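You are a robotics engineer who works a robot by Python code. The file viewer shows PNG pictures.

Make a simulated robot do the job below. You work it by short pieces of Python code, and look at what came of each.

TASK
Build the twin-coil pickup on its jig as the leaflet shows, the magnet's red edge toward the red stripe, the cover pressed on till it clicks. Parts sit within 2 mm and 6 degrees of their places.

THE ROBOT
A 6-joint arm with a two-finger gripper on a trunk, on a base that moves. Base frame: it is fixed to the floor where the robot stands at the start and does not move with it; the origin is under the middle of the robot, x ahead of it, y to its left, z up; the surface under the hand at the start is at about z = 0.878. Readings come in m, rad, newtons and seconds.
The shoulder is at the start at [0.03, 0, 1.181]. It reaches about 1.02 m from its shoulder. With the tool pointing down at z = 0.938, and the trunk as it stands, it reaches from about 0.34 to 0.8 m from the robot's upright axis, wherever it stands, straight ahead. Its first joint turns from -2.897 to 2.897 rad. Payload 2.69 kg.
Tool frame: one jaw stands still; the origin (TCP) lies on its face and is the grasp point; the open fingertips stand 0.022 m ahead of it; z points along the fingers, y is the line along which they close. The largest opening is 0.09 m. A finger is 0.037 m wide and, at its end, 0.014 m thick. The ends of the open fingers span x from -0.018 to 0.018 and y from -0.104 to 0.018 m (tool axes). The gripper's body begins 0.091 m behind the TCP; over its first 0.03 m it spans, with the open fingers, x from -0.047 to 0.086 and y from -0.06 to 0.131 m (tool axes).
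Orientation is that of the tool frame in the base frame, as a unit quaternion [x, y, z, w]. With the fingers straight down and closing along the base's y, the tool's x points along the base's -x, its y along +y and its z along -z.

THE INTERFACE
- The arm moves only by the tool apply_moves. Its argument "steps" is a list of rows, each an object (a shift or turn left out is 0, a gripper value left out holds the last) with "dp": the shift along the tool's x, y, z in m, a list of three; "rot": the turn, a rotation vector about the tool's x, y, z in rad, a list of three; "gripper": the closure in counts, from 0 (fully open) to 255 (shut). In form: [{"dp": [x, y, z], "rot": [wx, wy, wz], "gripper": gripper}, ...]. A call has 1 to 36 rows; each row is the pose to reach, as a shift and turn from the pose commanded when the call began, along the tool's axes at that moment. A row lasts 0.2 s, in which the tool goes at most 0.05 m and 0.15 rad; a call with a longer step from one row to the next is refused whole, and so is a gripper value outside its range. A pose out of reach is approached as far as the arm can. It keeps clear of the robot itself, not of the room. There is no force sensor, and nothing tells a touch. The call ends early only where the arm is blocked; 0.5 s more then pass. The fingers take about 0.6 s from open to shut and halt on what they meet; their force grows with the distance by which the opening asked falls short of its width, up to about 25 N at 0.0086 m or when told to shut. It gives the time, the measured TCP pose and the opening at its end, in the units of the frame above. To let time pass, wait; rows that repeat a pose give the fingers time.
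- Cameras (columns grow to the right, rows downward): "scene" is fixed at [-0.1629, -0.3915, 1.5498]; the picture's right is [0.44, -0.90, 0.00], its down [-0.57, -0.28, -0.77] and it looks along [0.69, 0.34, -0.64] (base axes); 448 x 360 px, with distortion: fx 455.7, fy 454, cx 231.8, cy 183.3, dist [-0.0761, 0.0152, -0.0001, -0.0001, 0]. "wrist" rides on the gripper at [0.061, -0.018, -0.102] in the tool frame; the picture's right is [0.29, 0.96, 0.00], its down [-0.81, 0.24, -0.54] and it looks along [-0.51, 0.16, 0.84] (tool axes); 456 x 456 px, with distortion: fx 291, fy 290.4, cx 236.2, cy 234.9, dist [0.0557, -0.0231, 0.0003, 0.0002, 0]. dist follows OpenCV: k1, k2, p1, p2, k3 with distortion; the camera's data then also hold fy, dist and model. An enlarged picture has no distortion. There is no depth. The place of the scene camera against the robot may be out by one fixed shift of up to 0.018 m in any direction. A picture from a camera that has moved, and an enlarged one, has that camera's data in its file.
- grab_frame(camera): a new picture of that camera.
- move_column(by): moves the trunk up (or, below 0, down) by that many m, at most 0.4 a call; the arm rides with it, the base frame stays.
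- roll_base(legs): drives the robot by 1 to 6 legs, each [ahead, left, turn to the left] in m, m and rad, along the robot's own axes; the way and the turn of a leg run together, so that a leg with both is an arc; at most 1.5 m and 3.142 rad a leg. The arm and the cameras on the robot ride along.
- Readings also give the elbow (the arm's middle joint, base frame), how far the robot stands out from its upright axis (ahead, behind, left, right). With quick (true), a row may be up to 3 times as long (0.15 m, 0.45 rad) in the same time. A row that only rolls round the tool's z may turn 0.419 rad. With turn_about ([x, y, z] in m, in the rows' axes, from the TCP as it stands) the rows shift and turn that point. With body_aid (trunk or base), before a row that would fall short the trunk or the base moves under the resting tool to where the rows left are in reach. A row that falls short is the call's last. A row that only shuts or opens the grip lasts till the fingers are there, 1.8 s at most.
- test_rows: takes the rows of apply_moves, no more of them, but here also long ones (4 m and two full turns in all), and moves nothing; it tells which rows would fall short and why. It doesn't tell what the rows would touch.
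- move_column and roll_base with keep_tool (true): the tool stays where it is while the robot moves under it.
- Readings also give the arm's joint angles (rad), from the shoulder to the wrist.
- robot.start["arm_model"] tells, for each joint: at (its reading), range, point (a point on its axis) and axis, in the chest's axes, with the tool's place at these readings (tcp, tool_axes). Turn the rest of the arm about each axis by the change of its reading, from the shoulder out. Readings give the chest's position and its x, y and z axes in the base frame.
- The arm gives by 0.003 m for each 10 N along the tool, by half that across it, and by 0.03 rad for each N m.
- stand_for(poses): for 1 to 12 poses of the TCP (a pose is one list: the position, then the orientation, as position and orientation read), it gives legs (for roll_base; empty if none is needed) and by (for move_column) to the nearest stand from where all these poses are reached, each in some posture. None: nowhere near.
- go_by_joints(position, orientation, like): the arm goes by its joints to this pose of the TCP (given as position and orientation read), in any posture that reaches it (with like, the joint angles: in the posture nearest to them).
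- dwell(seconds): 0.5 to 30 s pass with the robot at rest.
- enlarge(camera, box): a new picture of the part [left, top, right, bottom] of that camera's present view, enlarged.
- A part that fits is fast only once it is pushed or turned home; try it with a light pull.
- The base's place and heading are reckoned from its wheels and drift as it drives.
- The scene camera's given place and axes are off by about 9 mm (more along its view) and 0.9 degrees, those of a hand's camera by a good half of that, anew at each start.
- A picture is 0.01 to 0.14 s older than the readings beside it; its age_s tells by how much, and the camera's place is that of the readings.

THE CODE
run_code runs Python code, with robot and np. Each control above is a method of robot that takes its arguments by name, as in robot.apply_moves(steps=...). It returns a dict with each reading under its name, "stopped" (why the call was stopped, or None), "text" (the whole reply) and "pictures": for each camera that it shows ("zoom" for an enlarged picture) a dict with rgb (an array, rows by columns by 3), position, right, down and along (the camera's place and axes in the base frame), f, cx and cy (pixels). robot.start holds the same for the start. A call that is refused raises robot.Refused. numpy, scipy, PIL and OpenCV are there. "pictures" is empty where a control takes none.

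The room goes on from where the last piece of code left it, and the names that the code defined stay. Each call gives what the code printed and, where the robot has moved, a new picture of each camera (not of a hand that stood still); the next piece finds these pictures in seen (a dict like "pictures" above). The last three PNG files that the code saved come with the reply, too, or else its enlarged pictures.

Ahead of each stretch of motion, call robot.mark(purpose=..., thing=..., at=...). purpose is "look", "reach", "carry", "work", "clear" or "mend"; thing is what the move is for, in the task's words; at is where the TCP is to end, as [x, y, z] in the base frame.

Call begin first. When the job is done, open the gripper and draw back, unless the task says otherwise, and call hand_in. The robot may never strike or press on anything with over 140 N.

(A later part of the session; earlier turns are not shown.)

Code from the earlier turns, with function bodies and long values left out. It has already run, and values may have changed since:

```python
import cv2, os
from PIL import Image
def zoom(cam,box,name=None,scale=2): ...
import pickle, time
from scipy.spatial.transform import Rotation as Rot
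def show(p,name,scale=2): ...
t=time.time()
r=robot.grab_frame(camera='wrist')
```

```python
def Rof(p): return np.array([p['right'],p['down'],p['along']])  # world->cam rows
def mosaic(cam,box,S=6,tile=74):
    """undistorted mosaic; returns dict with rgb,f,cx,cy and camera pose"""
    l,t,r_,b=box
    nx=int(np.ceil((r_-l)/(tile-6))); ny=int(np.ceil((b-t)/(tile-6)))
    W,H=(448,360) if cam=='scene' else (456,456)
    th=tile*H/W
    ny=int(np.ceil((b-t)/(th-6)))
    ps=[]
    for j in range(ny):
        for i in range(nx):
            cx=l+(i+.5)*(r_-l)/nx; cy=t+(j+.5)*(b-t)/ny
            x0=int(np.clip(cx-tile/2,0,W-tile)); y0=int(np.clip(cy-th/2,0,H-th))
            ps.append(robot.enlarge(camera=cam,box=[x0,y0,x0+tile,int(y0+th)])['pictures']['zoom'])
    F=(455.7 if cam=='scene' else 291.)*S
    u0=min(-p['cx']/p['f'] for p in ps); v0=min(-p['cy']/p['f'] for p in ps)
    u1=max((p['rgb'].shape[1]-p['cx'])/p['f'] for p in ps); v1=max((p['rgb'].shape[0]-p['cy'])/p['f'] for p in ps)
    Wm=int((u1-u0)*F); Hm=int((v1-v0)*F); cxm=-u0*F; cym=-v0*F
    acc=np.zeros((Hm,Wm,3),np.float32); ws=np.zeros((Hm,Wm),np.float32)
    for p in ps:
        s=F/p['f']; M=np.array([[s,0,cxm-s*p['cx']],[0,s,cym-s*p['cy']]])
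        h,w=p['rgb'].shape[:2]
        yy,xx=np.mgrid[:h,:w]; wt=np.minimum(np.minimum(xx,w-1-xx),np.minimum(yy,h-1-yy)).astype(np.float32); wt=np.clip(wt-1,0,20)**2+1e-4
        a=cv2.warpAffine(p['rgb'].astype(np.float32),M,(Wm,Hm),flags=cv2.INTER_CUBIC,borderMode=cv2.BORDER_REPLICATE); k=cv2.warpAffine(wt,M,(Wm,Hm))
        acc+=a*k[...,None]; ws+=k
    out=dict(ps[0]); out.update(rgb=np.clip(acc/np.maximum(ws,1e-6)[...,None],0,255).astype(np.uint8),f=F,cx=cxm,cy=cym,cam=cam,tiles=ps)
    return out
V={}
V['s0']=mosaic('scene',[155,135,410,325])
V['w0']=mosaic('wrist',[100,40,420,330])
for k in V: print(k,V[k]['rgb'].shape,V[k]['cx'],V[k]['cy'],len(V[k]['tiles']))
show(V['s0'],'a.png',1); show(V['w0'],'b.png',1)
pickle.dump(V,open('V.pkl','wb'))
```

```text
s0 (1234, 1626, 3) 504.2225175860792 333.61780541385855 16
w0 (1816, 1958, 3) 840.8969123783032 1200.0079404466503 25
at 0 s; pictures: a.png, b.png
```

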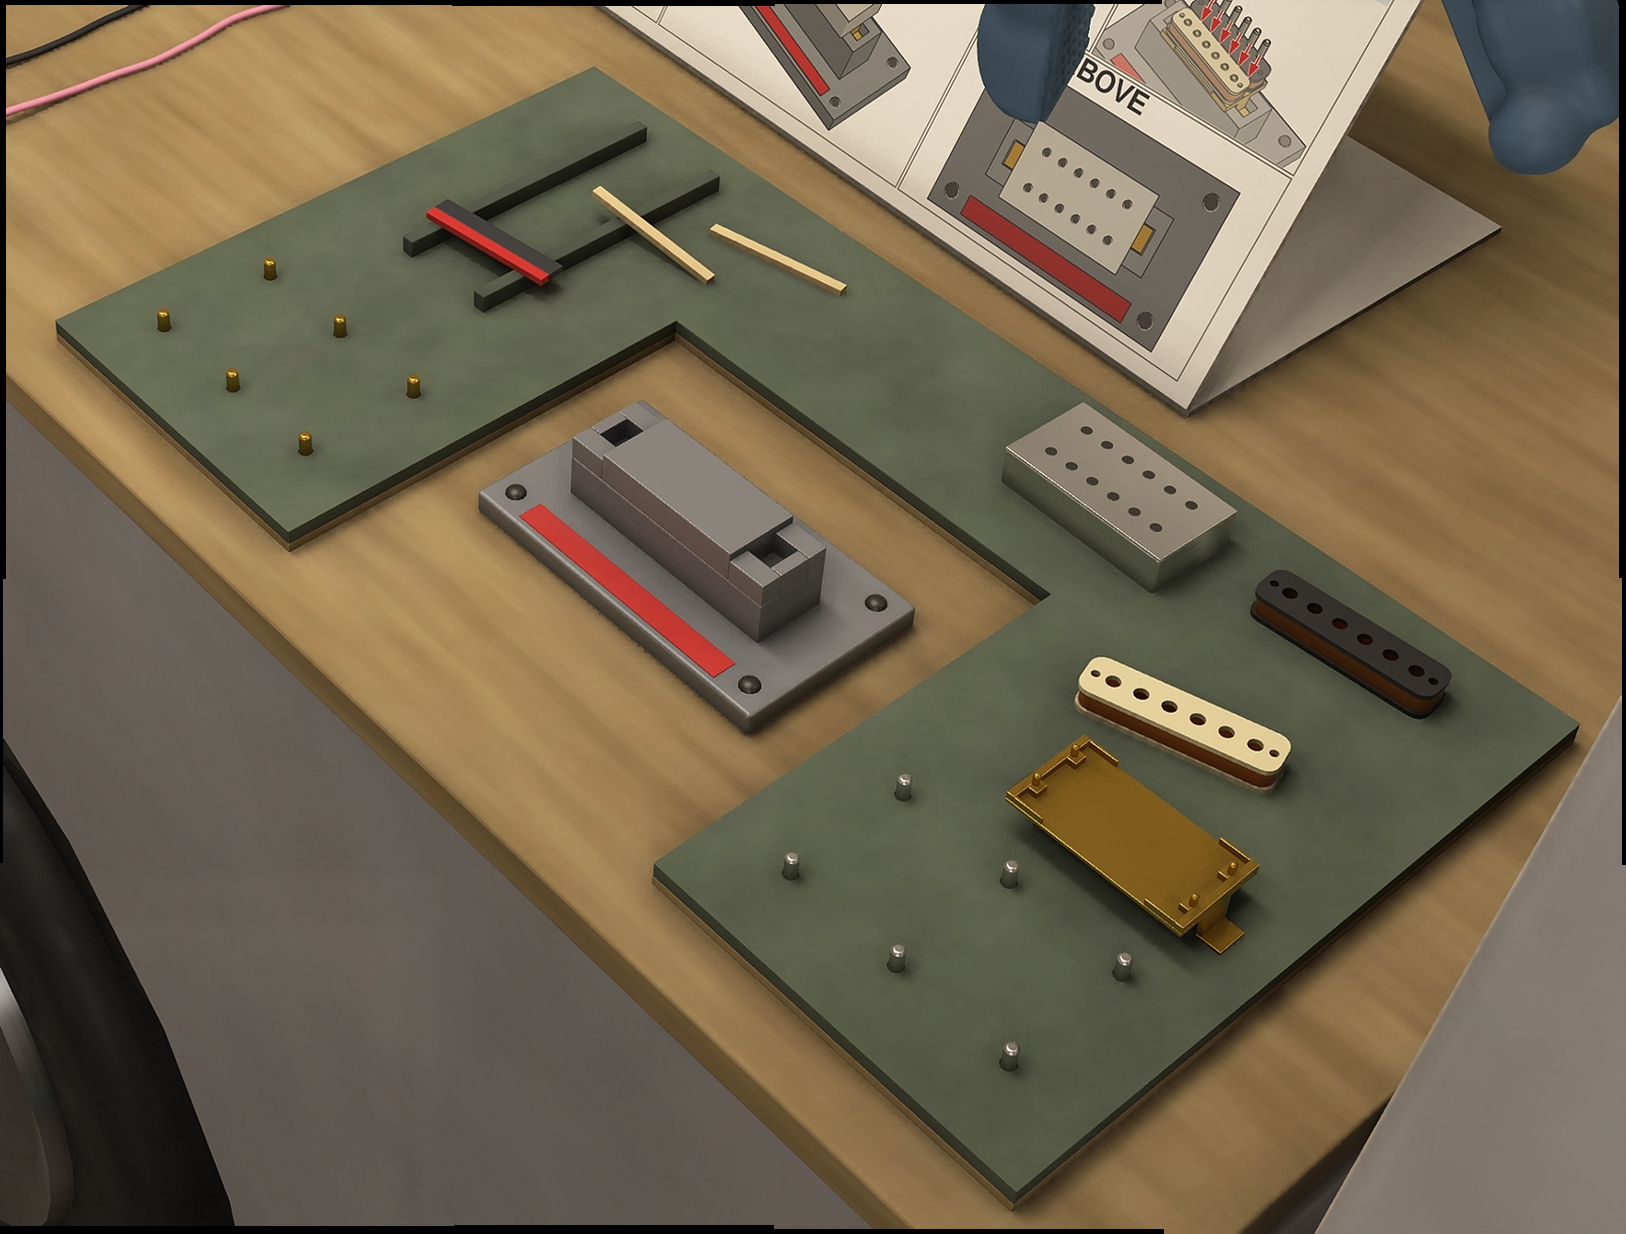

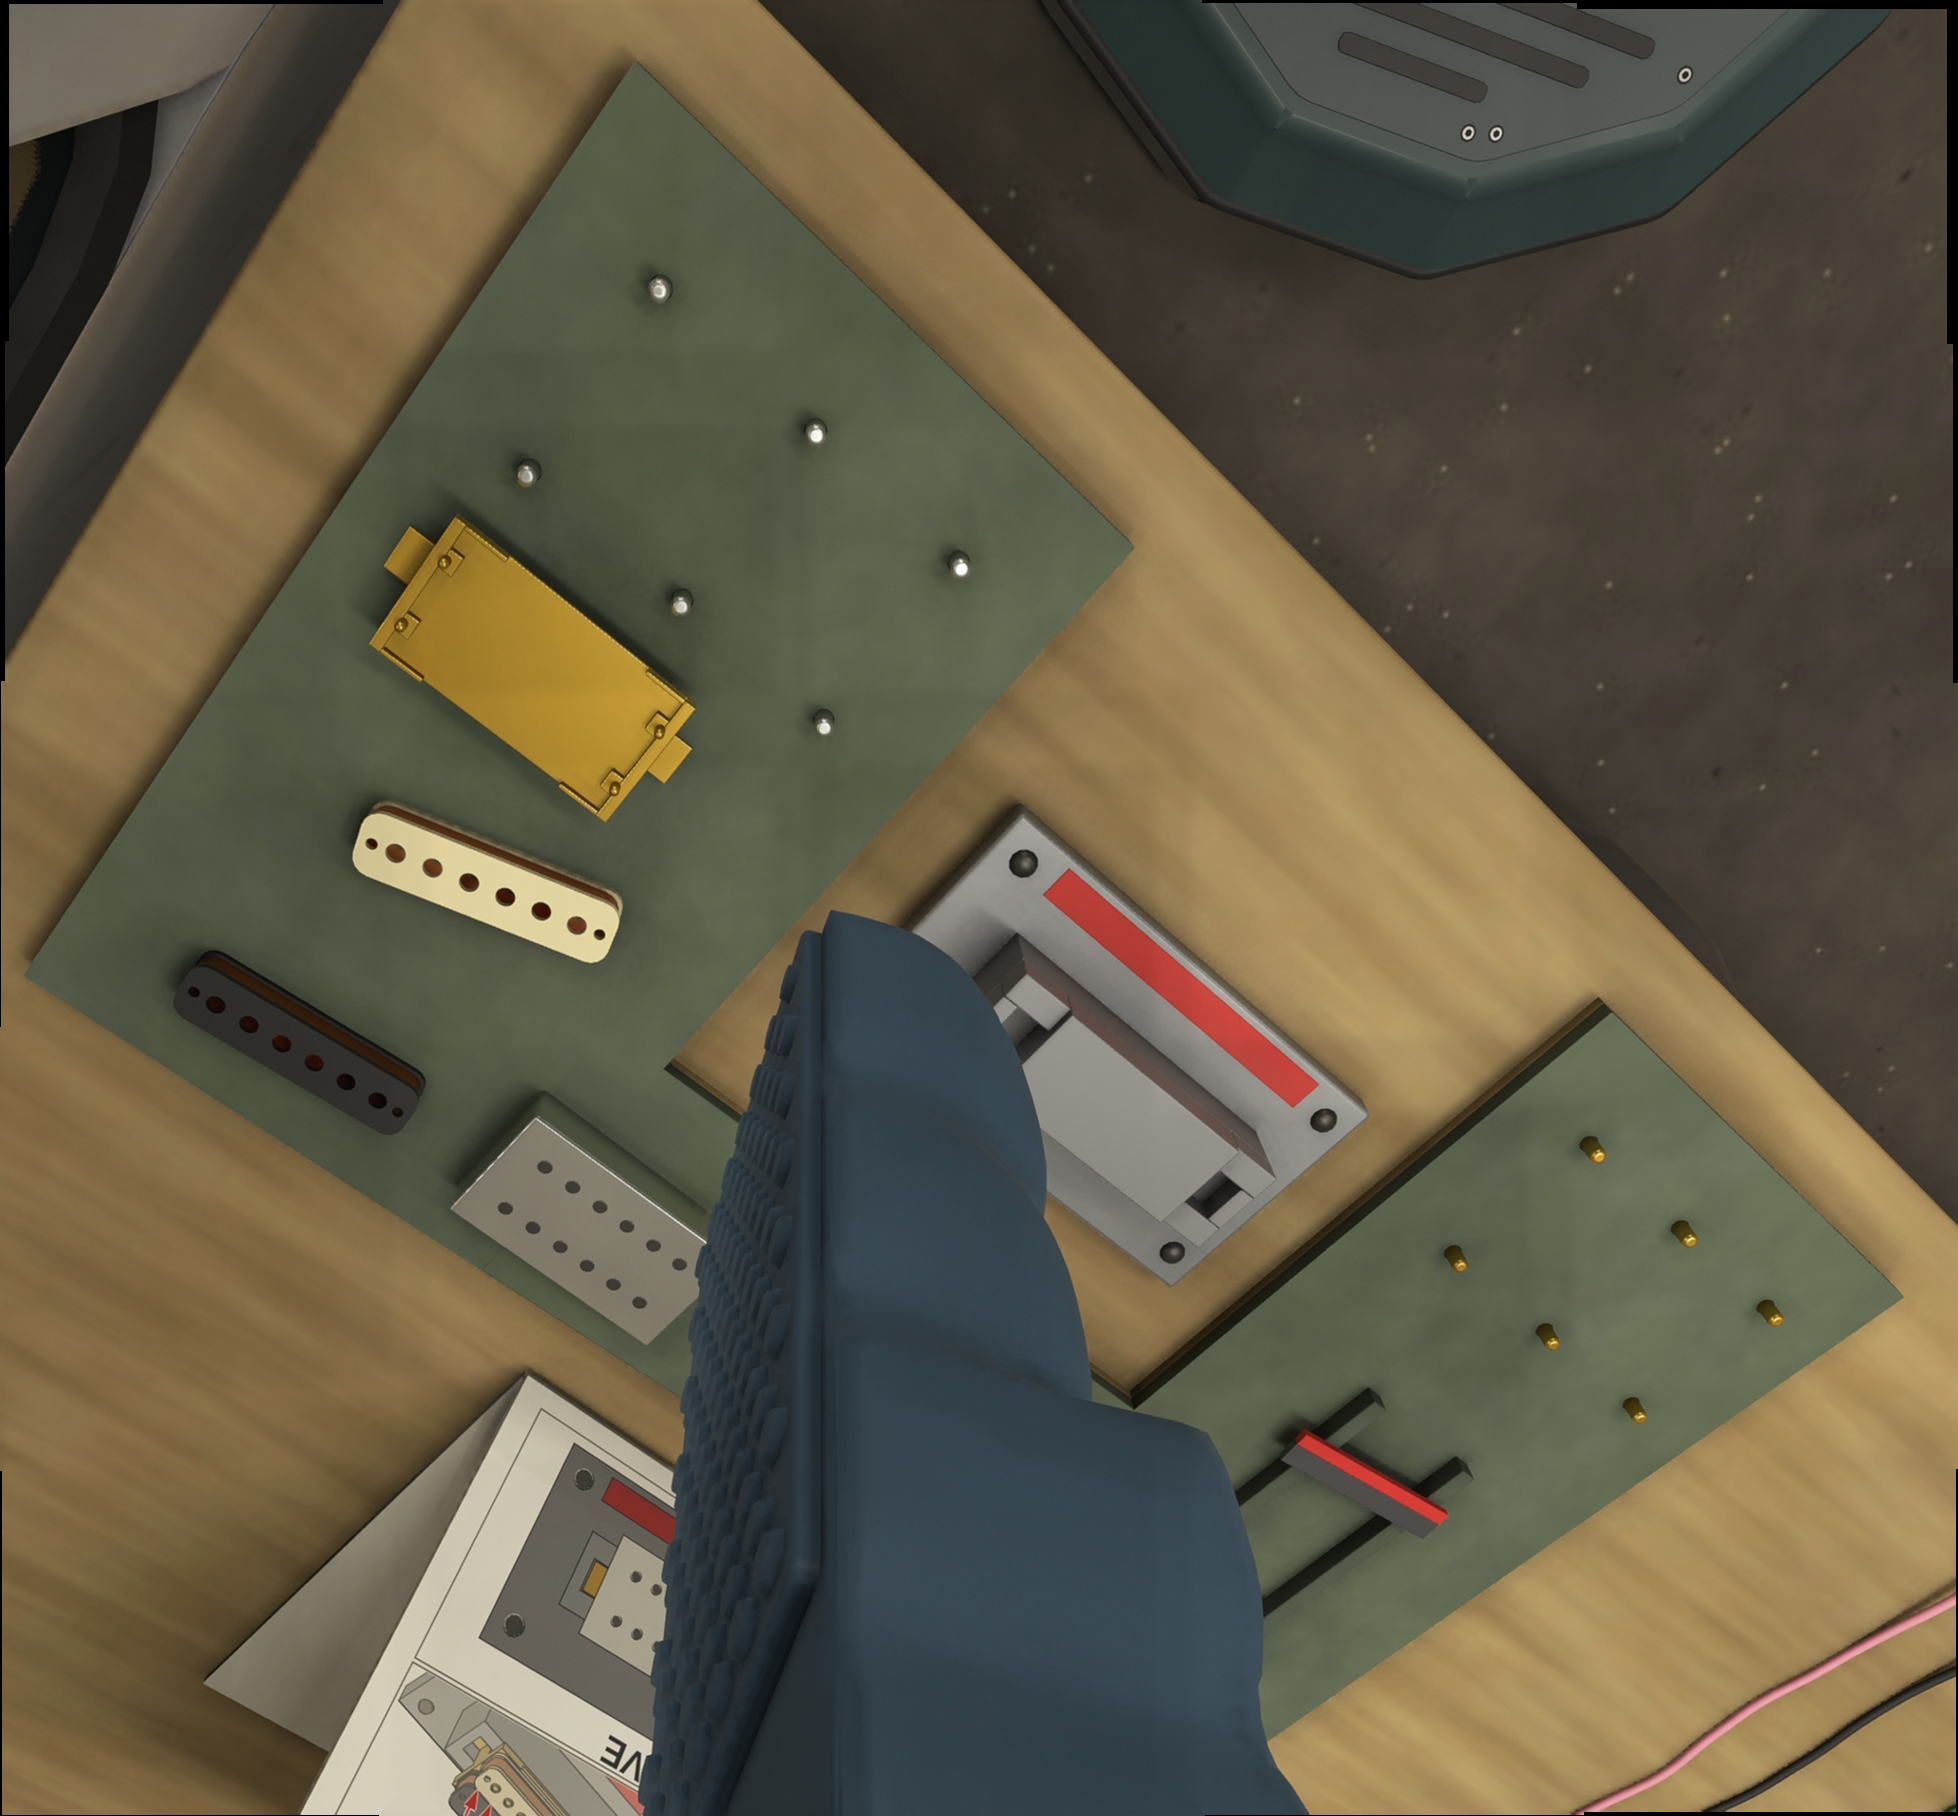

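```python
from scipy.optimize import least_squares
def ray(p,u,v):
    d=Rof(p).T@np.array([(u-p['cx'])/p['f'],(v-p['cy'])/p['f'],1.]); return np.array(p['position'],float),d/np.linalg.norm(d)
def proj(p,X):
    X=np.asarray(X,float); c=(X-p['position'])@Rof(p).T
    return np.stack([p['cx']+p['f']*c[...,0]/c[...,2],p['cy']+p['f']*c[...,1]/c[...,2]],-1)
def onz(p,u,v,z):
    o,d=ray(p,u,v); return o+d*(z-o[2])/d[2]
def tri(rs):
    A=sum(np.eye(3)-np.outer(d,d) for o,d in rs); b=sum((np.eye(3)-np.outer(d,d))@o for o,d in rs)
    X=np.linalg.solve(A,b); return X,[np.linalg.norm(np.cross(X-o,d)) for o,d in rs]
from scipy.ndimage import map_coordinates, gaussian_filter
def ell(p,u,v,r,chan=None,dbg=False):
    """edge-based ellipse centre of a dark blob about (u,v) of radius ~r"""
    im=p['rgb'].astype(float); g=im.mean(2) if chan is None else im[...,chan]
    x0=max(int(u-3*r),0); y0=max(int(v-3*r),0); g=gaussian_filter(g[y0:int(v+3*r)+1,x0:int(u+3*r)+1],0.6)
    c=np.array([u-x0,v-y0],float)
    for it in range(3):
        pts=[]
        for a in np.linspace(0,2*np.pi,48,endpoint=False):
            rr=np.arange(0.4*r,1.6*r,0.1); d=np.array([np.cos(a),np.sin(a)])
            s=map_coordinates(g,[c[1]+rr*d[1],c[0]+rr*d[0]],order=3,mode='nearest'); k=np.argmax(np.gradient(s)); pts.append(c+rr[k]*d)
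        pts=np.array(pts,np.float32)
        for jt in range(3):
            (ex,ey),(A,B),an=cv2.fitEllipse(pts); t=np.radians(an)
            q=(pts-[ex,ey])@np.array([[np.cos(t),-np.sin(t)],[np.sin(t),np.cos(t)]])
            e=np.abs(np.hypot(q[:,0]/(A/2),q[:,1]/(B/2))-1)*r
            pts=pts[e<max(0.3,np.percentile(e,85))]
        c=np.array([ex,ey])
    return (c[0]+x0,c[1]+y0,A,B) if dbg else (c[0]+x0,c[1]+y0)
def corner(p,u,v,w=5):
    g=cv2.cvtColor(p['rgb'],cv2.COLOR_RGB2GRAY).astype(np.float32)
    c=cv2.cornerSubPix(g,np.array([[[u,v]]],np.float32),(w,w),(-1,-1),(3,50,1e-3)); return tuple(float(x) for x in c[0,0])
def crop(p,u,v,h=60,s=6,pts=None,grid=True,gain=1):
    u=int(u);v=int(v); im=np.zeros((2*h,2*h,3),np.uint8); H,W=p['rgb'].shape[:2]
    a,b,c,d=max(v-h,0),min(v+h,H),max(u-h,0),min(u+h,W)
    if b>a and d>c: im[a-(v-h):b-(v-h),c-(u-h):d-(u-h)]=p['rgb'][a:b,c:d]
    if gain!=1: im=(255*(im/255.)**(1/gain)).astype(np.uint8)
    im=cv2.resize(im,None,fx=s,fy=s,interpolation=cv2.INTER_CUBIC)
    if grid:
        st=10 if h<=70 else (20 if h<=150 else 50)
        for x in range((u-h)//st*st+st,u+h,st):
            X=int((x-(u-h)+.5)*s); cv2.line(im,(X,0),(X,8),(255,255,0),1); 
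            if x%(2*st)==0: cv2.putText(im,str(x),(X-14,22),0,0.4,(255,255,0),1)
        for y in range((v-h)//st*st+st,v+h,st):
            Y=int((y-(v-h)+.5)*s); cv2.line(im,(0,Y),(8,Y),(255,255,0),1); 
            if y%(2*st)==0: cv2.putText(im,str(y),(10,Y+4),0,0.4,(255,255,0),1)
    if pts is not None:
        for q in np.atleast_2d(pts):
            cv2.drawMarker(im,(int((q[0]-(u-h)+.5)*s),int((q[1]-(v-h)+.5)*s)),(0,255,255),0,9,1)
    return im
OBS={}  # (view,name)->(u,v)
def addl(view,names,pts,fn):
    for n,q in zip(names,pts):
        if q is not None: OBS[(view,n)]=fn(V[view],*q)
cn=['cr%d'%i for i in range(8)]; bn=['bk%d'%i for i in range(8)]
def E(r,ch=None): return lambda p,u,v: ell(p,u,v,r,ch)
s=[(1095,674),(1113,681),(1141,693),(1169,706),(1198,719),(1226,732),(1255,745),(1274,753)]
w=[(599,934),(577,925),(541,911),(505,897),(469,882),(432,868),(395,853),(371,844)]
addl('s0',cn[1:7],s[1:7],E(7.5,2)); addl('s0',cn[::7],s[::7],E(4.5,2)); addl('w0',cn[1:7],w[1:7],E(10,2)); addl('w0',cn[::7],w[::7],E(6,2))
s=[(1274,583),(1290,593),(1315,608),(1339,623),(1365,639),(1390,655),(1416,671),(1433,681)]
w=[(397,1112),(377,1100),(346,1082),(314,1063),(282,1044),(249,1024),(215,1005),(194,992)]
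addl('s0',bn[1:7],s[1:7],E(7,2)); addl('s0',bn[::7],s[::7],E(4.2,2)); addl('w0',bn[1:7],w[1:7],E(9.5,2)); addl('w0',bn[::7],w[::7],E(5.5,2))
vn=['cv%d'%i for i in range(12)]
addl('s0',vn,[(1051,451),(1071,466),(1092,481),(1113,496),(1134,511),(1156,527),(1086,430),(1107,445),(1128,460),(1149,475),(1170,490),(1191,505)],E(5.5))
addl('w0',vn,[(679,1264),(653,1245),(627,1226),(600,1207),(572,1187),(545,1167),(639,1302),(613,1284),(587,1266),(560,1247),(533,1227),(505,1208)],E(7))
def cornerR(p,u,v,w=5):
    im=p['rgb'].astype(np.float32); g=im[...,0]-im[...,1]
    c=cv2.cornerSubPix(g,np.array([[[u,v]]],np.float32),(w,w),(-1,-1),(3,50,1e-3)); return tuple(float(x) for x in c[0,0])
sn=['st%d'%i for i in range(4)]
addl('s0',sn,[(520,516),(541,504),(734,664),(714,677)],cornerR); addl('w0',sn,[(1319,1085),(1293,1107),(1043,894),(1069,868)],cornerR)
mn=['m%d'%i for i in range(7)]
idt=lambda p,u,v:(u,v)
addl('s0',mn,[(56,321),(290,533),(654,864),(1015,1191),(1579,723),(1051,595),(676,321)],idt)
addl('w0',mn,[(1903,1297),(1611,1011),(1134,547),(637,62),(24,974),(664,1068),(1134,1409)],idt)
for n in cn+bn+vn+sn+mn:
    X,e=tri([ray(V[k],*OBS[(k,n)]) for k in('s0','w0')]); print(n,X,np.round(np.array(e)*1e3,2),np.round(OBS[('s0',n)],1),np.round(OBS[('w0',n)],1))
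```

```text
cr0 [ 0.4813 -0.3056  0.8975] [12.17 12.17] [1095.1  673.1] [599.  934.2]
cr1 [ 0.4799 -0.3119  0.8984] [12.22 12.22] [1113.  681.] [576.3 925.1]
cr2 [ 0.4778 -0.3216  0.8996] [12.32 12.32] [1140.8  693.5] [540.7 910.9]
cr3 [ 0.4757 -0.3314  0.9008] [12.39 12.39] [1169.   706.2] [504.8 896.6]
cr4 [ 0.4736 -0.341   0.9019] [12.47 12.47] [1197.4  718.8] [468.6 882.2]
cr5 [ 0.4716 -0.3507  0.9031] [12.52 12.52] [1226.1  731.6] [432.  867.6]
cr6 [ 0.4697 -0.3602  0.9041] [12.59 12.59] [1255.   744.5] [395.  852.9]
cr7 [ 0.4685 -0.3664  0.9046] [12.65 12.65] [1273.7  752.9] [371.1 843.5]
bk0 [ 0.5434 -0.3479  0.9054] [12.67 12.67] [1273.9  583.1] [ 397.1 1111.9]
bk1 [ 0.5407 -0.3537  0.9061] [12.69 12.69] [1289.6  592.7] [ 377.1 1100.1]
bk2 [ 0.5365 -0.3627  0.9071] [12.72 12.72] [1314.3  607.9] [ 345.6 1081.5]
bk3 [ 0.5323 -0.3717  0.9081] [12.78 12.78] [1339.3  623.3] [ 313.7 1062.6]
bk4 [ 0.5282 -0.3806  0.909 ] [12.83 12.83] [1364.5  638.9] [ 281.2 1043.4]
bk5 [ 0.5242 -0.3896  0.9098] [12.88 12.88] [1390.1  654.6] [ 248.4 1024.1]
bk6 [ 0.5203 -0.3985  0.9105] [12.91 12.91] [1416.   670.5] [ 215.1 1004.4]
bk7 [ 0.5178 -0.4042  0.911 ] [12.93 12.93] [1432.8  680.8] [193.5 991.6]
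cv0 [ 0.581  -0.2595  0.8955] [11.78 11.78] [1050.8  450.8] [ 679.  1264.1]
cv1 [ 0.5749 -0.2688  0.8974] [11.88 11.88] [1071.2  465.6] [ 653.  1245.2]
cv2 [ 0.5688 -0.2779  0.8993] [11.97 11.97] [1091.8  480.7] [ 626.4 1225.9]
cv3 [ 0.5629 -0.287   0.9011] [12.07 12.07] [1112.8  496. ] [ 599.5 1206.4]
cv4 [ 0.5572 -0.2961  0.9027] [12.16 12.16] [1134.   511.3] [ 572.2 1186.8]
cv5 [ 0.5517 -0.3051  0.9042] [12.23 12.23] [1155.5  527. ] [ 544.4 1166.9]
cv6 [ 0.5961 -0.268   0.8975] [11.94 11.94] [1086.3  429.9] [ 639.  1302.3]
cv7 [ 0.59   -0.2772  0.8994] [12.06 12.06] [1106.6  444.5] [ 612.9 1284.1]
cv8 [ 0.5839 -0.2863  0.9013] [12.12 12.12] [1127.4  459.4] [ 586.6 1265.4]
cv9 [ 0.5778 -0.2953  0.9032] [12.19 12.19] [1148.4  474.3] [ 559.8 1246.4]
cv10 [ 0.5721 -0.3043  0.9048] [12.29 12.29] [1169.7  489.4] [ 532.5 1227.4]
cv11 [ 0.5665 -0.3132  0.9063] [12.38 12.38] [1191.   504.9] [ 504.9 1207.9]
st0 [ 0.4874 -0.0887  0.8659] [9.11 9.11] [518.7 515.4] [1318.8 1084. ]
st1 [ 0.4974 -0.0927  0.8654] [9.16 9.16] [540.2 503.1] [1292.4 1107.3]
st2 [ 0.4484 -0.1911  0.8753] [10.65 10.65] [734.7 662.9] [1042.7  894.6]
st3 [ 0.4391 -0.187   0.8752] [10.58 10.58] [713.1 677. ] [1068.7  868. ]
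m0 [0.5076 0.1279 0.8639] [6.39 6.39] [ 56 321] [1903 1297]
m1 [ 0.4399 -0.0189  0.8683] [7.97 7.97] [290 533] [1611 1011]
m2 [ 0.354  -0.2024  0.8795] [10.6 10.6] [654 864] [1134  547]
m3 [ 0.2889 -0.3409  0.8897] [12.08 12.08] [1015 1191] [637  62]
m4 [ 0.5278 -0.4492  0.9049] [13.18 13.18] [1579  723] [ 24 974]
m5 [ 0.5246 -0.2789  0.882 ] [11.85 11.85] [1051  595] [ 664 1068]
m6 [ 0.6328 -0.0887  0.8503] [8.78 8.78] [676 321] [1134 1409]
at 0 s; pictures: none, as the robot has not moved
```

```python
# nominal camera in tool frame, from the start readings
R0=Rot.from_quat(robot.start['orientation']).as_matrix(); P0=np.array(robot.start['position'])
w=robot.start['pictures']['wrist']
print(R0.T@(w['position']-P0)); print(Rof(w)@R0)
V['w0']['tcp']=P0; V['w0']['quat']=robot.start['orientation']
def orth(M):
    U,_,Vt=np.linalg.svd(M); return U@Vt
rv=lambda w: Rot.from_rotvec(w).as_matrix()
from scipy.sparse import lil_matrix
LEVEL=[cn,bn,vn,sn,mn]
PT={}
CAL=dict(s=np.zeros(6),w=np.zeros(6),v={})
def corrected(k,cal=None,view=None):
    cal=cal or CAL; p=view if view is not None else V[k]; R=orth(Rof(p)); q=dict(p)
    c=cal['s'] if p['cam']=='scene' else cal['w']
    pos=p['position']+R.T@c[:3]; R2=rv(c[3:]).T@R
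    if p['cam']=='wrist' and k in cal['v']:
        d=cal['v'][k]; D=rv(d[3:]); pos=p['tcp']+d[:3]+D@(pos-p['tcp']); R2=R2@D.T
    q.update(position=pos,right=R2[0],down=R2[1],along=R2[2]); return q
SIG={}
def BA(sp=0.0003,sr=0.001,verbose=True,extra=None):
    global CAL,PT
    names=sorted({n for k,n in OBS if sum(1 for kk,nn in OBS if nn==n)>=2})
    wv=sorted({k for k,n in OBS if V[k]['cam']=='wrist'})
    for n in names:
        if n not in PT: PT[n]=tri([ray(corrected(k),*OBS[(k,nn)]) for k,nn in OBS if nn==n])[0]
    idx={n:i for i,n in enumerate(names)}
    x0=np.concatenate([CAL['s'],CAL['w']]+[CAL['v'].get(k,np.zeros(6)) for k in wv]+[PT[n] for n in names])
    byv={}
    for (k,n),uv in OBS.items():
        if n in idx: byv.setdefault(k,[]).append((idx[n],uv,SIG.get((k,n),SIG.get(n,0.4)),n))
    byv={k:(np.array([a[0] for a in l]),np.array([a[1] for a in l],float),np.array([a[2] for a in l]),[a[3] for a in l]) for k,l in byv.items()}
    def unpack(x):
        cal=dict(s=x[:6],w=x[6:12],v={k:x[12+6*i:18+6*i] for i,k in enumerate(wv)}); return cal,x[12+6*len(wv):].reshape(-1,3)
    def res(x):
        cal,X=unpack(x); r=[cal['s']/([.012]*3+[.012]*3),cal['w']/([.004]*3+[.007]*3)]
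        for k in wv: r.append(cal['v'][k]/([sp]*3+[sr]*3))
        for k,(ii,uv,sg,_) in byv.items(): r.append(((proj(corrected(k,cal),X[ii])-uv)/sg[:,None]).ravel())
        for L in LEVEL:
            z=X[[idx[n] for n in L if n in idx],2]
            if len(z)>1: r.append((z-z.mean())/0.0001)
        if extra: r.append(extra(cal,{n:X[i] for n,i in idx.items()}))
        return np.concatenate(r)
    sol=least_squares(res,x0,x_scale=1e-3,loss='soft_l1',f_scale=2.,method='trf')
    CAL,X=unpack(sol.x)
    for n in names: PT[n]=X[idx[n]]
    C=np.linalg.inv(sol.jac.T@sol.jac); sd=np.sqrt(np.diag(C))
    if verbose:
        print('cost',sol.cost,'n',len(sol.fun)); print('scene',CAL['s'],sd[:6]); print('wrist',CAL['w'],sd[6:12])
        for k in wv: print(k,np.round(CAL['v'][k]*1e3,2))
        for k,(ii,uv,sg,nn) in byv.items():
            e=np.linalg.norm(proj(corrected(k),X[ii])-uv,axis=1); print(k,'rms %.2f'%np.sqrt((e**2).mean()),[(n,round(x,1)) for n,x,s_ in zip(nn,e,sg) if x>3*s_])
    return {n:sd[12+6*len(wv)+3*idx[n]:][:3] for n in names}
for n in mn: SIG[n]=1.0
for n in sn: SIG[n]=0.7
def ex0(cal,X): return np.array([(X['m2'][2]-0.886)/0.005])
sd=BA(extra=ex0)
for n in cn+bn[::7]+vn[::5]+sn+mn: print(n,PT[n],sd[n])
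print(np.linalg.norm(PT['cr1']-PT['cr6']),np.linalg.norm(PT['cr0']-PT['cr7']),np.linalg.norm(PT['bk0']-PT['bk7']),np.linalg.norm(PT['cv0']-PT['cv6']))
```

```text
[ 0.0626 -0.0182 -0.1032]
[[ 0.2876  0.9577  0.001 ]
 [-0.8075  0.2431 -0.5374]
 [-0.5149  0.1538  0.8433]]
cost 6.014236073528404 n 214
scene [ 0.0074 -0.0029 -0.0136 -0.0041  0.0085 -0.0109] [0.005  0.0038 0.0083 0.0024 0.0055 0.0047]
wrist [ 0.0009 -0.0007  0.0024  0.002   0.0068  0.006 ] [0.0039 0.0039 0.0038 0.004  0.0042 0.0059]
w0 [ 0.    0.01 -0.01  0.14  0.08 -0.03]
s0 rms 0.27 []
w0 rms 0.21 []
cr0 [ 0.482  -0.3126  0.8992] [0.0053 0.0043 0.0047]
cr1 [ 0.4811 -0.3189  0.8992] [0.0053 0.0043 0.0047]
cr2 [ 0.4799 -0.3287  0.8992] [0.0053 0.0043 0.0047]
cr3 [ 0.4786 -0.3385  0.8992] [0.0052 0.0043 0.0047]
cr4 [ 0.4773 -0.3483  0.8992] [0.0052 0.0043 0.0047]
cr5 [ 0.476  -0.358   0.8992] [0.0052 0.0043 0.0047]
cr6 [ 0.4747 -0.3678  0.8992] [0.0052 0.0043 0.0047]
cr7 [ 0.4739 -0.3741  0.8992] [0.0052 0.0043 0.0047]
bk0 [ 0.5508 -0.3554  0.899 ] [0.0059 0.0045 0.0048]
bk7 [ 0.5292 -0.4136  0.899 ] [0.0057 0.0046 0.0048]
cv0 [ 0.5752 -0.2676  0.9045] [0.0062 0.0046 0.0047]
cv5 [ 0.5535 -0.3121  0.9045] [0.0059 0.0045 0.0047]
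cv10 [ 0.5746 -0.3113  0.9045] [0.0061 0.0045 0.0047]
st0 [ 0.4741 -0.1052  0.8885] [0.0054 0.0051 0.0048]
st1 [ 0.4833 -0.1093  0.8885] [0.0055 0.005  0.0048]
st2 [ 0.4422 -0.2012  0.8885] [0.0051 0.0044 0.0048]
st3 [ 0.4331 -0.1971  0.8885] [0.005  0.0044 0.0048]
m0 [0.4919 0.1017 0.8879] [0.0061 0.007  0.0048]
m1 [ 0.43   -0.0364  0.8879] [0.0053 0.0055 0.0048]
m2 [ 0.352  -0.2108  0.8879] [0.0046 0.0043 0.0048]
m3 [ 0.2906 -0.3479  0.8879] [0.0044 0.004  0.0048]
m4 [ 0.5433 -0.4612  0.8879] [0.006  0.0049 0.0048]
m5 [ 0.5221 -0.2864  0.8879] [0.0057 0.0044 0.0048]
m6 [ 0.6004 -0.1117  0.8879] [0.0066 0.0053 0.0048]
0.0493061728605242 0.06197890318787792 0.062126482756842946 0.018576696620663687
at 0 s; pictures: none, as the robot has not moved
```

```python
def sheet(ims,name,cols=2):
    h=max(i.shape[0] for i in ims); w=max(i.shape[1] for i in ims); rows=(len(ims)+cols-1)//cols
    S=np.zeros((rows*h,cols*w,3),np.uint8)
    for k,i in enumerate(ims): S[k//cols*h:k//cols*h+i.shape[0],k%cols*w:k%cols*w+i.shape[1]]=i
    Image.fromarray(S).save(name)
sheet([crop(V['s0'],1060,780,60,6,gain=1.3),crop(V['s0'],1205,895,60,6,gain=1.3),crop(V['w0'],630,755,72,5),crop(V['w0'],435,590,72,5)],'a.png')
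sheet([crop(V['s0'],620,450,60,6,gain=1.3),crop(V['s0'],775,570,72,5,gain=1.3),crop(V['w0'],1220,1190,72,5),crop(V['w0'],1040,1000,72,5)],'b.png')
```

```text
at 0 s; pictures: a.png, b.png
```

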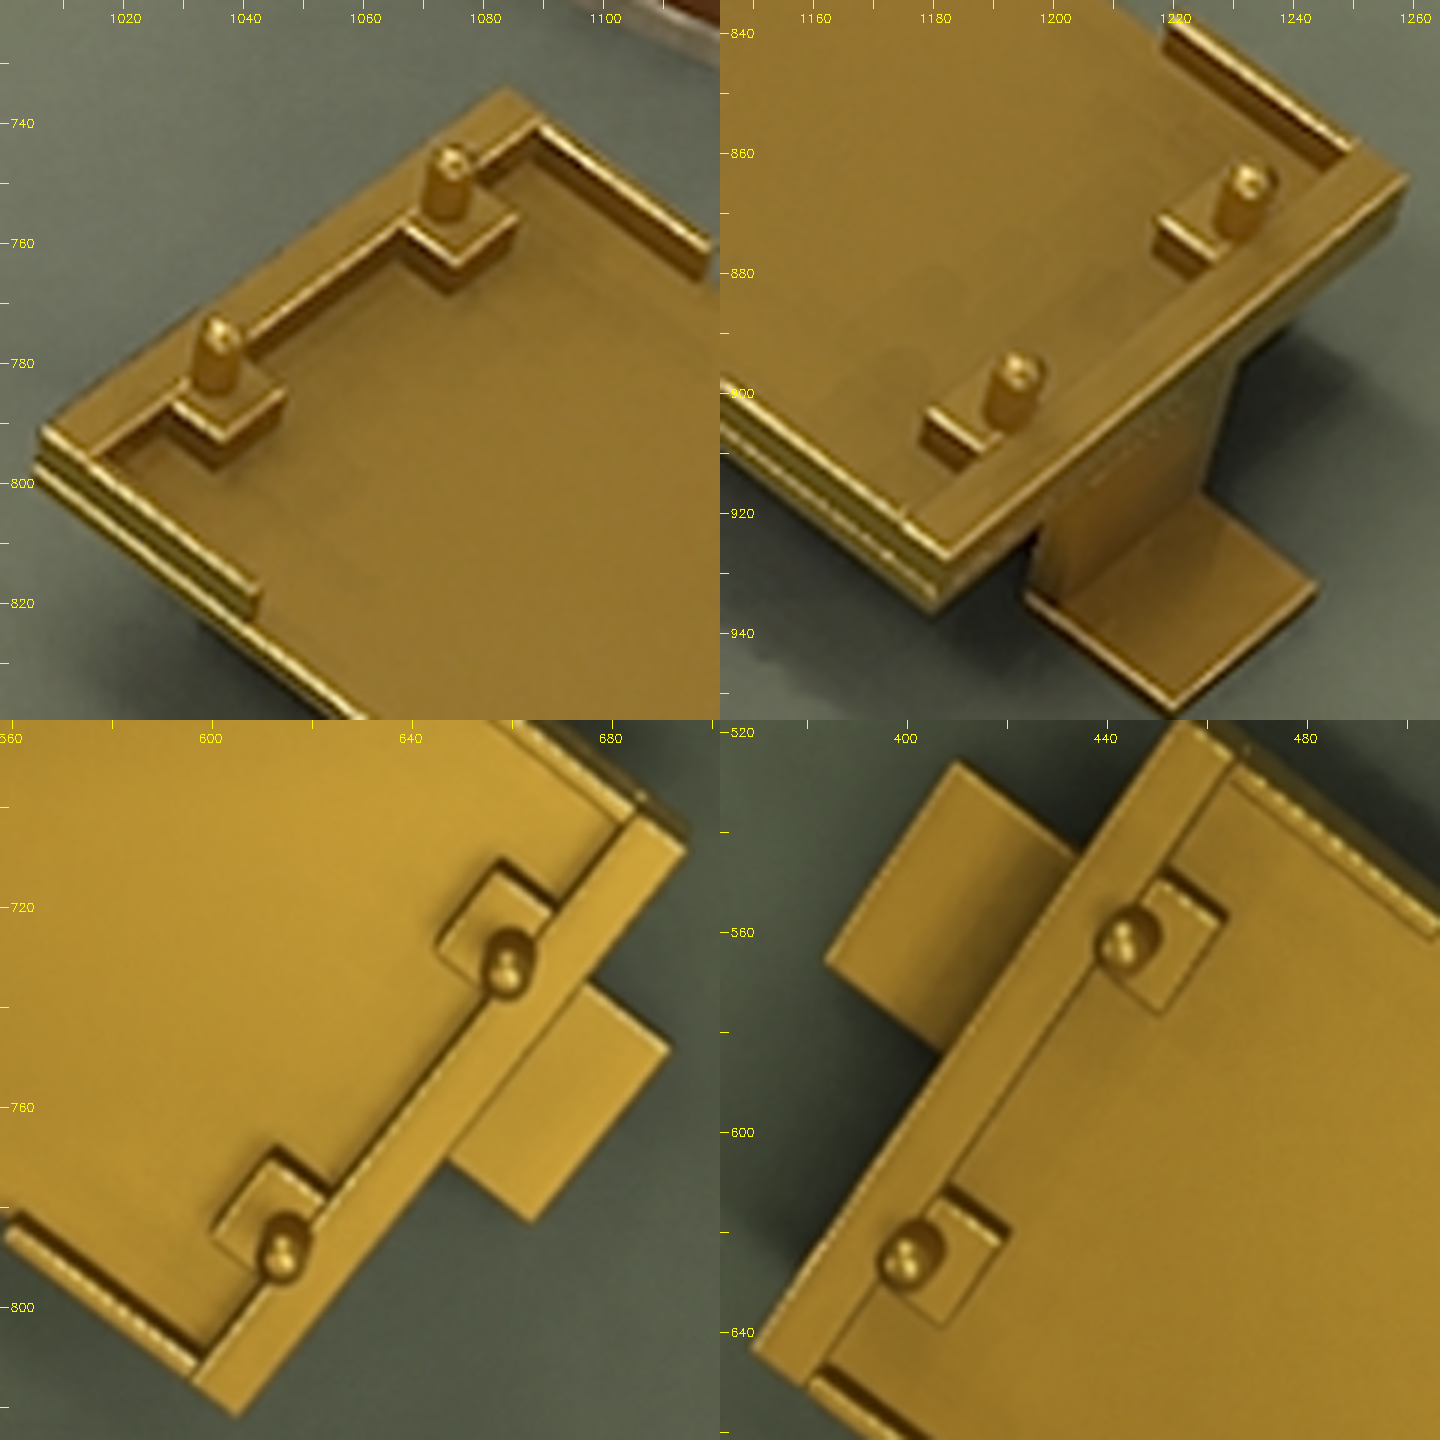

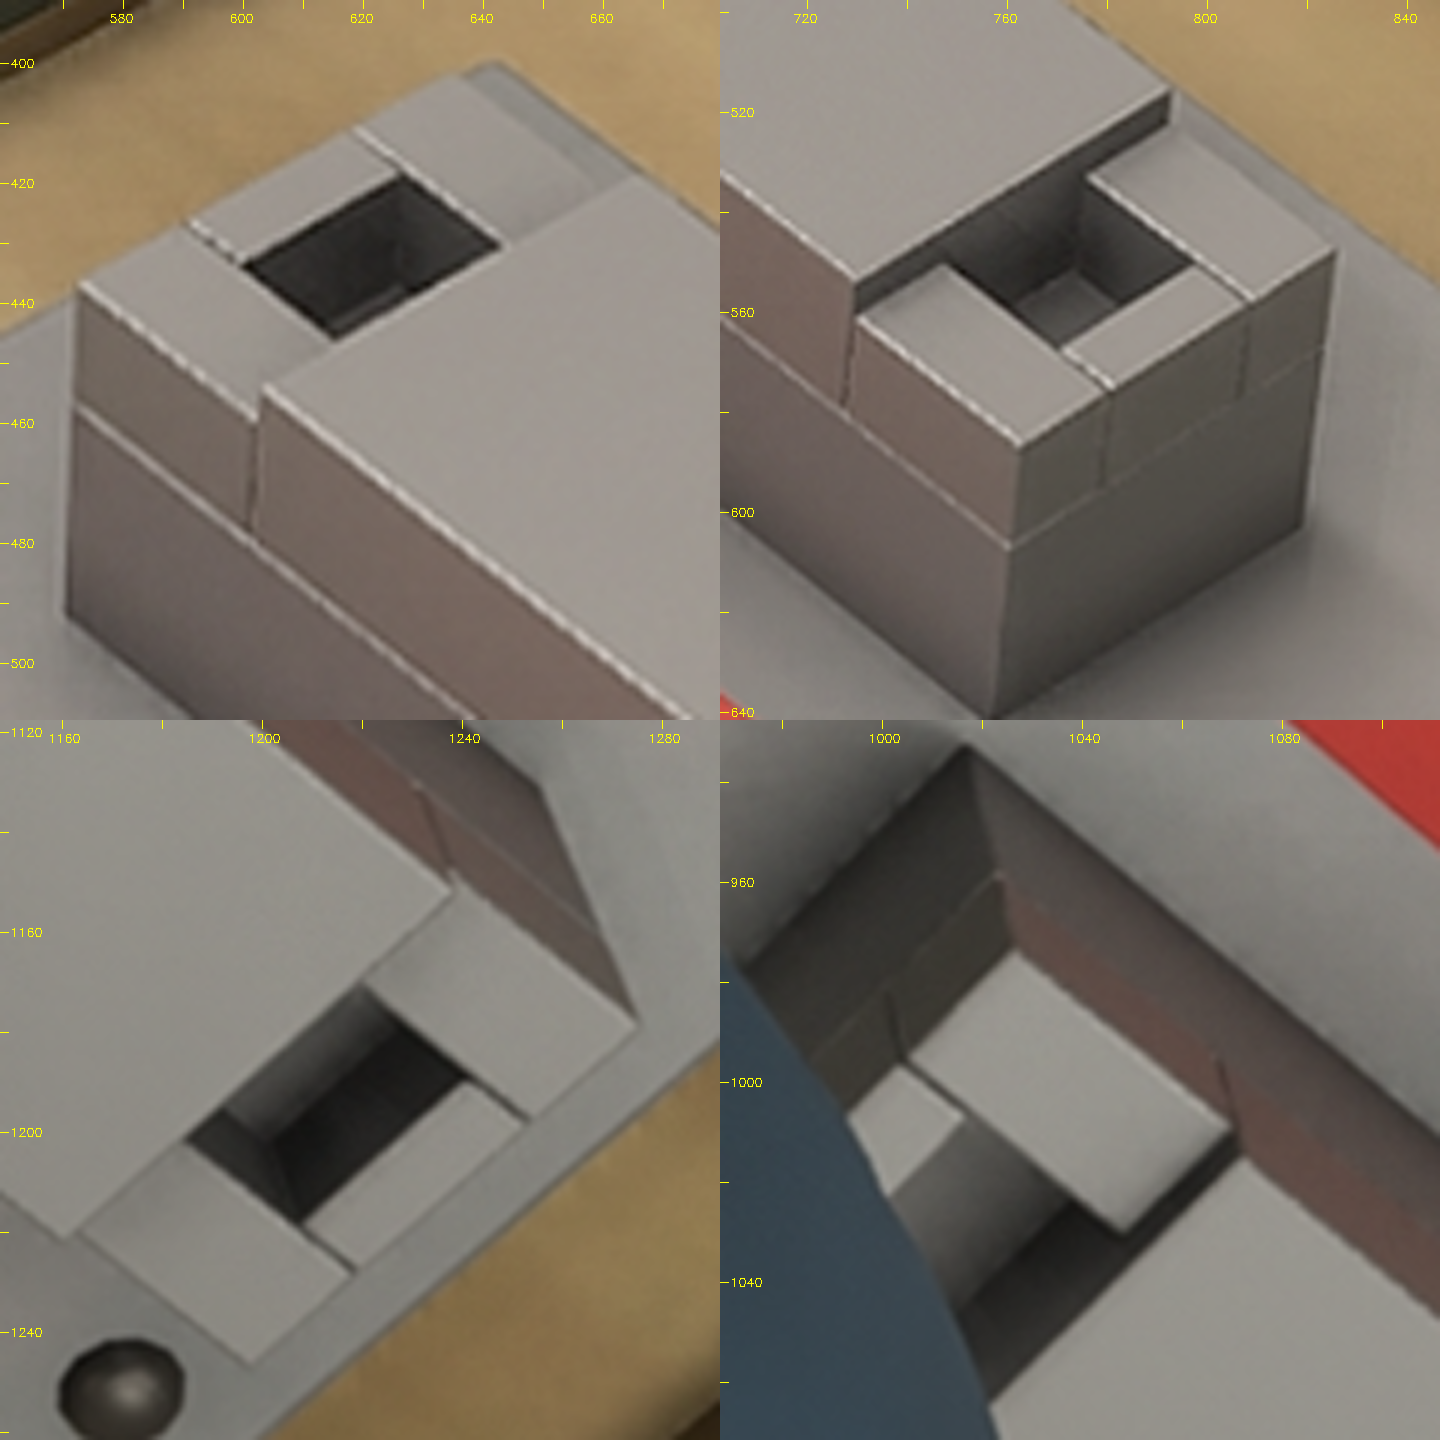

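```python
LAST={}
def mk(name,specs,cols=2,size=720):
    """specs: (view,u,v,h[,pts,gain]) ; remembers the layout"""
    ims=[];lay=[]
    for i,sp in enumerate(specs):
        k,u,v,h=sp[:4]; s=size/(2*h); pts=sp[4] if len(sp)>4 else None; g=sp[5] if len(sp)>5 else 1.25
        ims.append(crop(V[k],u,v,h,s,pts=pts,gain=g)); lay.append((k,int(u)-h,int(v)-h,s))
    sheet(ims,name,cols); LAST[name]=(lay,cols,size)
def px(name,X,Y):
    lay,cols,size=LAST[name]; k,u0,v0,s=lay[int(Y//size)*cols+int(X//size)]
    return k,(u0+(X%size+.5)/s-.5,v0+(Y%size+.5)/s-.5)
def put(name,d,sig=0.6):
    for n,l in d.items():
        for X,Y in (l if isinstance(l,list) else [l]):
            k,uv=px(name,X,Y); OBS[(k,n)]=uv; SIG[(k,n)]=sig
LAST['a.png']=([('s0',1000,720,6),('s0',1145,835,6),('w0',558,683,5),('w0',363,518,5)],2,720)
LAST['b.png']=([('s0',560,390,6),('s0',703,498,5),('w0',1148,1118,5),('w0',968,928,5)],2,720)
put('a.png',dict(pLF=[(507,86),(237,1417)],pLN=[(40,428),(687,850)],pRF=[(1409,176),(751,1349)],pRN=[(947,557)],
  fRF=[(1318,585),(824,960)],fRN=[(1172,707),(957,761)],fLN=[(671,1048)],fLF=[(532,1223)],
  gLF=[(453,158),(282,1262)],gLN=[(220,330),(507,977)],gRF=[(1252,177),(903,1268)],gRN=[(1020,368),(1122,950)]))
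OBS[('w0','pRN')]=(457.3,516.7)
put('b.png',dict(jLN=[(79,284),(638,1025)],jLF=[(456,72),(250,1366)],tLN=[(263,385),(452,891)],tLF=[(636,177),(66,1241)],tRN=[(855,278),(1242,1157)],tRF=[(1172,90)],
  jRN=[(1019,445),(1016,949)],jRF=[(1337,250)],bLN=[(66,613),(542,787)],bRN=[(990,719),(966,744)],
  kLN=[(241,264),(468,1080)],kLF=[(401,173),(303,1225)],kRN=[(1062,347),(964,1116)],kRF=[(1194,266)],iRN=[(945,261),(1124,1233)],iRF=[(1086,177)]))
LEVEL+= [['pLF','pLN','pRF','pRN'],['jLN','jLF','jRN','kLN','kLF','kRN','iRN'],['tLN','tLF','tRN']]
sd=BA(extra=ex0)
def frame(o,ex):
    ex=np.array([ex[0],ex[1],0.]); ex/=np.linalg.norm(ex); return np.array(o,float),np.array([ex,np.cross([0,0,1.],ex),[0,0,1.]]).T
def toF(F,X): return (np.asarray(X)-F[0])@F[1]
def frF(F,x): return F[0]+np.asarray(x)@F[1].T
# jig frame: x = long axis toward the left end, y = toward the stripe
J=frame((PT['tLF']+PT['tRN'])/2,PT['st0']+PT['st1']-PT['st2']-PT['st3'])
print(J[0],np.degrees(np.arctan2(J[1][1,0],J[1][0,0])))
for n in 'jLN jLF jRN tLN tLF tRN bLN bRN kLN kLF kRN iRN st0 st1 st2 st3 m1'.split(): print(n,np.round(toF(J,PT[n])*1e3,1))
for n,z in (('tRF','tRN'),('jRF','jRN'),('kRF','jRN'),('iRF','jRN')): print(n,np.round(toF(J,onz(corrected('s0'),*OBS[('s0',n)],PT[z][2]))*1e3,1))
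Pl=frame(sum(PT[n] for n in('pLF','pLN','pRF','pRN'))/4,PT['pLF']+PT['pLN']-PT['pRF']-PT['pRN'])
print(Pl[0],np.degrees(np.arctan2(Pl[1][1,0],Pl[1][0,0])))
for n in 'pLF pLN pRF pRN fRF fRN gLF gLN gRF gRN m2 cr0 cr7'.split(): print(n,np.round(toF(Pl,PT[n])*1e3,1))
for n in ('fLN','fLF'): print(n,np.round(toF(Pl,onz(corrected('w0'),*OBS[('w0',n)],PT['fRN'][2]))*1e3,1))
```

```text
cost 13.469766473019725 n 316
scene [ 0.0072 -0.0015 -0.0133 -0.0037  0.0085 -0.0109] [0.005  0.0037 0.0082 0.0023 0.0055 0.0047]
wrist [ 0.0009 -0.0005  0.0023  0.005   0.0074  0.0064] [0.0039 0.0039 0.0038 0.0038 0.0042 0.0059]
w0 [ 0.    0.01 -0.01  0.14  0.14 -0.03]
s0 rms 0.36 []
w0 rms 0.22 []
[ 0.4859 -0.1666  0.9183] 65.94141664904186
jLN [47.8 14.8 -3. ]
jLF [ 48.  -14.9  -3. ]
jRN [-48.   14.8  -3. ]
tLN [31.7 14.7  0. ]
tLF [ 32.  -14.7  -0. ]
tRN [-32.   14.7   0. ]
bLN [ 47.8  14.9 -29.4]
bRN [-48.1  14.8 -29.1]
kLN [43.2  6.2 -3. ]
kLF [43.2 -6.4 -3. ]
kRN [-43.4   6.2  -3. ]
iRN [-32.3   6.7  -3. ]
st0 [ 50.3  37.  -29.9]
st1 [ 50.3  27.  -29.9]
st2 [-50.2  27.  -29.9]
st3 [-50.2  36.9 -29.9]
m1 [ 95.2 105.3 -30.4]
tRF [-32.2 -14.7   0. ]
jRF [-48.3 -14.8  -3. ]
kRF [-43.3  -6.2  -3. ]
iRF [-32.5  -6.6  -3. ]
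[ 0.4172 -0.3421  0.9044] 66.62335165742606
pLF [ 34.5 -18.6  -0. ]
pLN [34.5 18.6  0. ]
pRF [-34.6 -18.7   0. ]
pRN [-34.4  18.7  -0. ]
fRF [-42.2  -6.1 -15.1]
fRN [-42.2   5.8 -15. ]
gLF [31.  -9.3  3.9]
gLN [31.   9.2  3.9]
gRF [-31.   -9.5   3.9]
gRN [-31.    9.1   3.7]
m2 [ 93.9 113.  -16.5]
cr0 [ 52.1 -46.6  -5.4]
cr7 [ -7.4 -63.6  -5.4]
fLN [ 42.   6. -15.]
fLF [ 42.   -5.9 -15. ]
at 0 s; pictures: none, as the robot has not moved
```

```python
V['s1']=mosaic('scene',[222,0,425,200],S=4,tile=110)
show(V['s1'],'a.png',1)
mk('b.png',[('s0',495,245,80),('s0',655,235,80),('s0',778,260,80),('w0',1365,1480,100)])
```

```text
at 0 s; pictures: a.png, b.png
```

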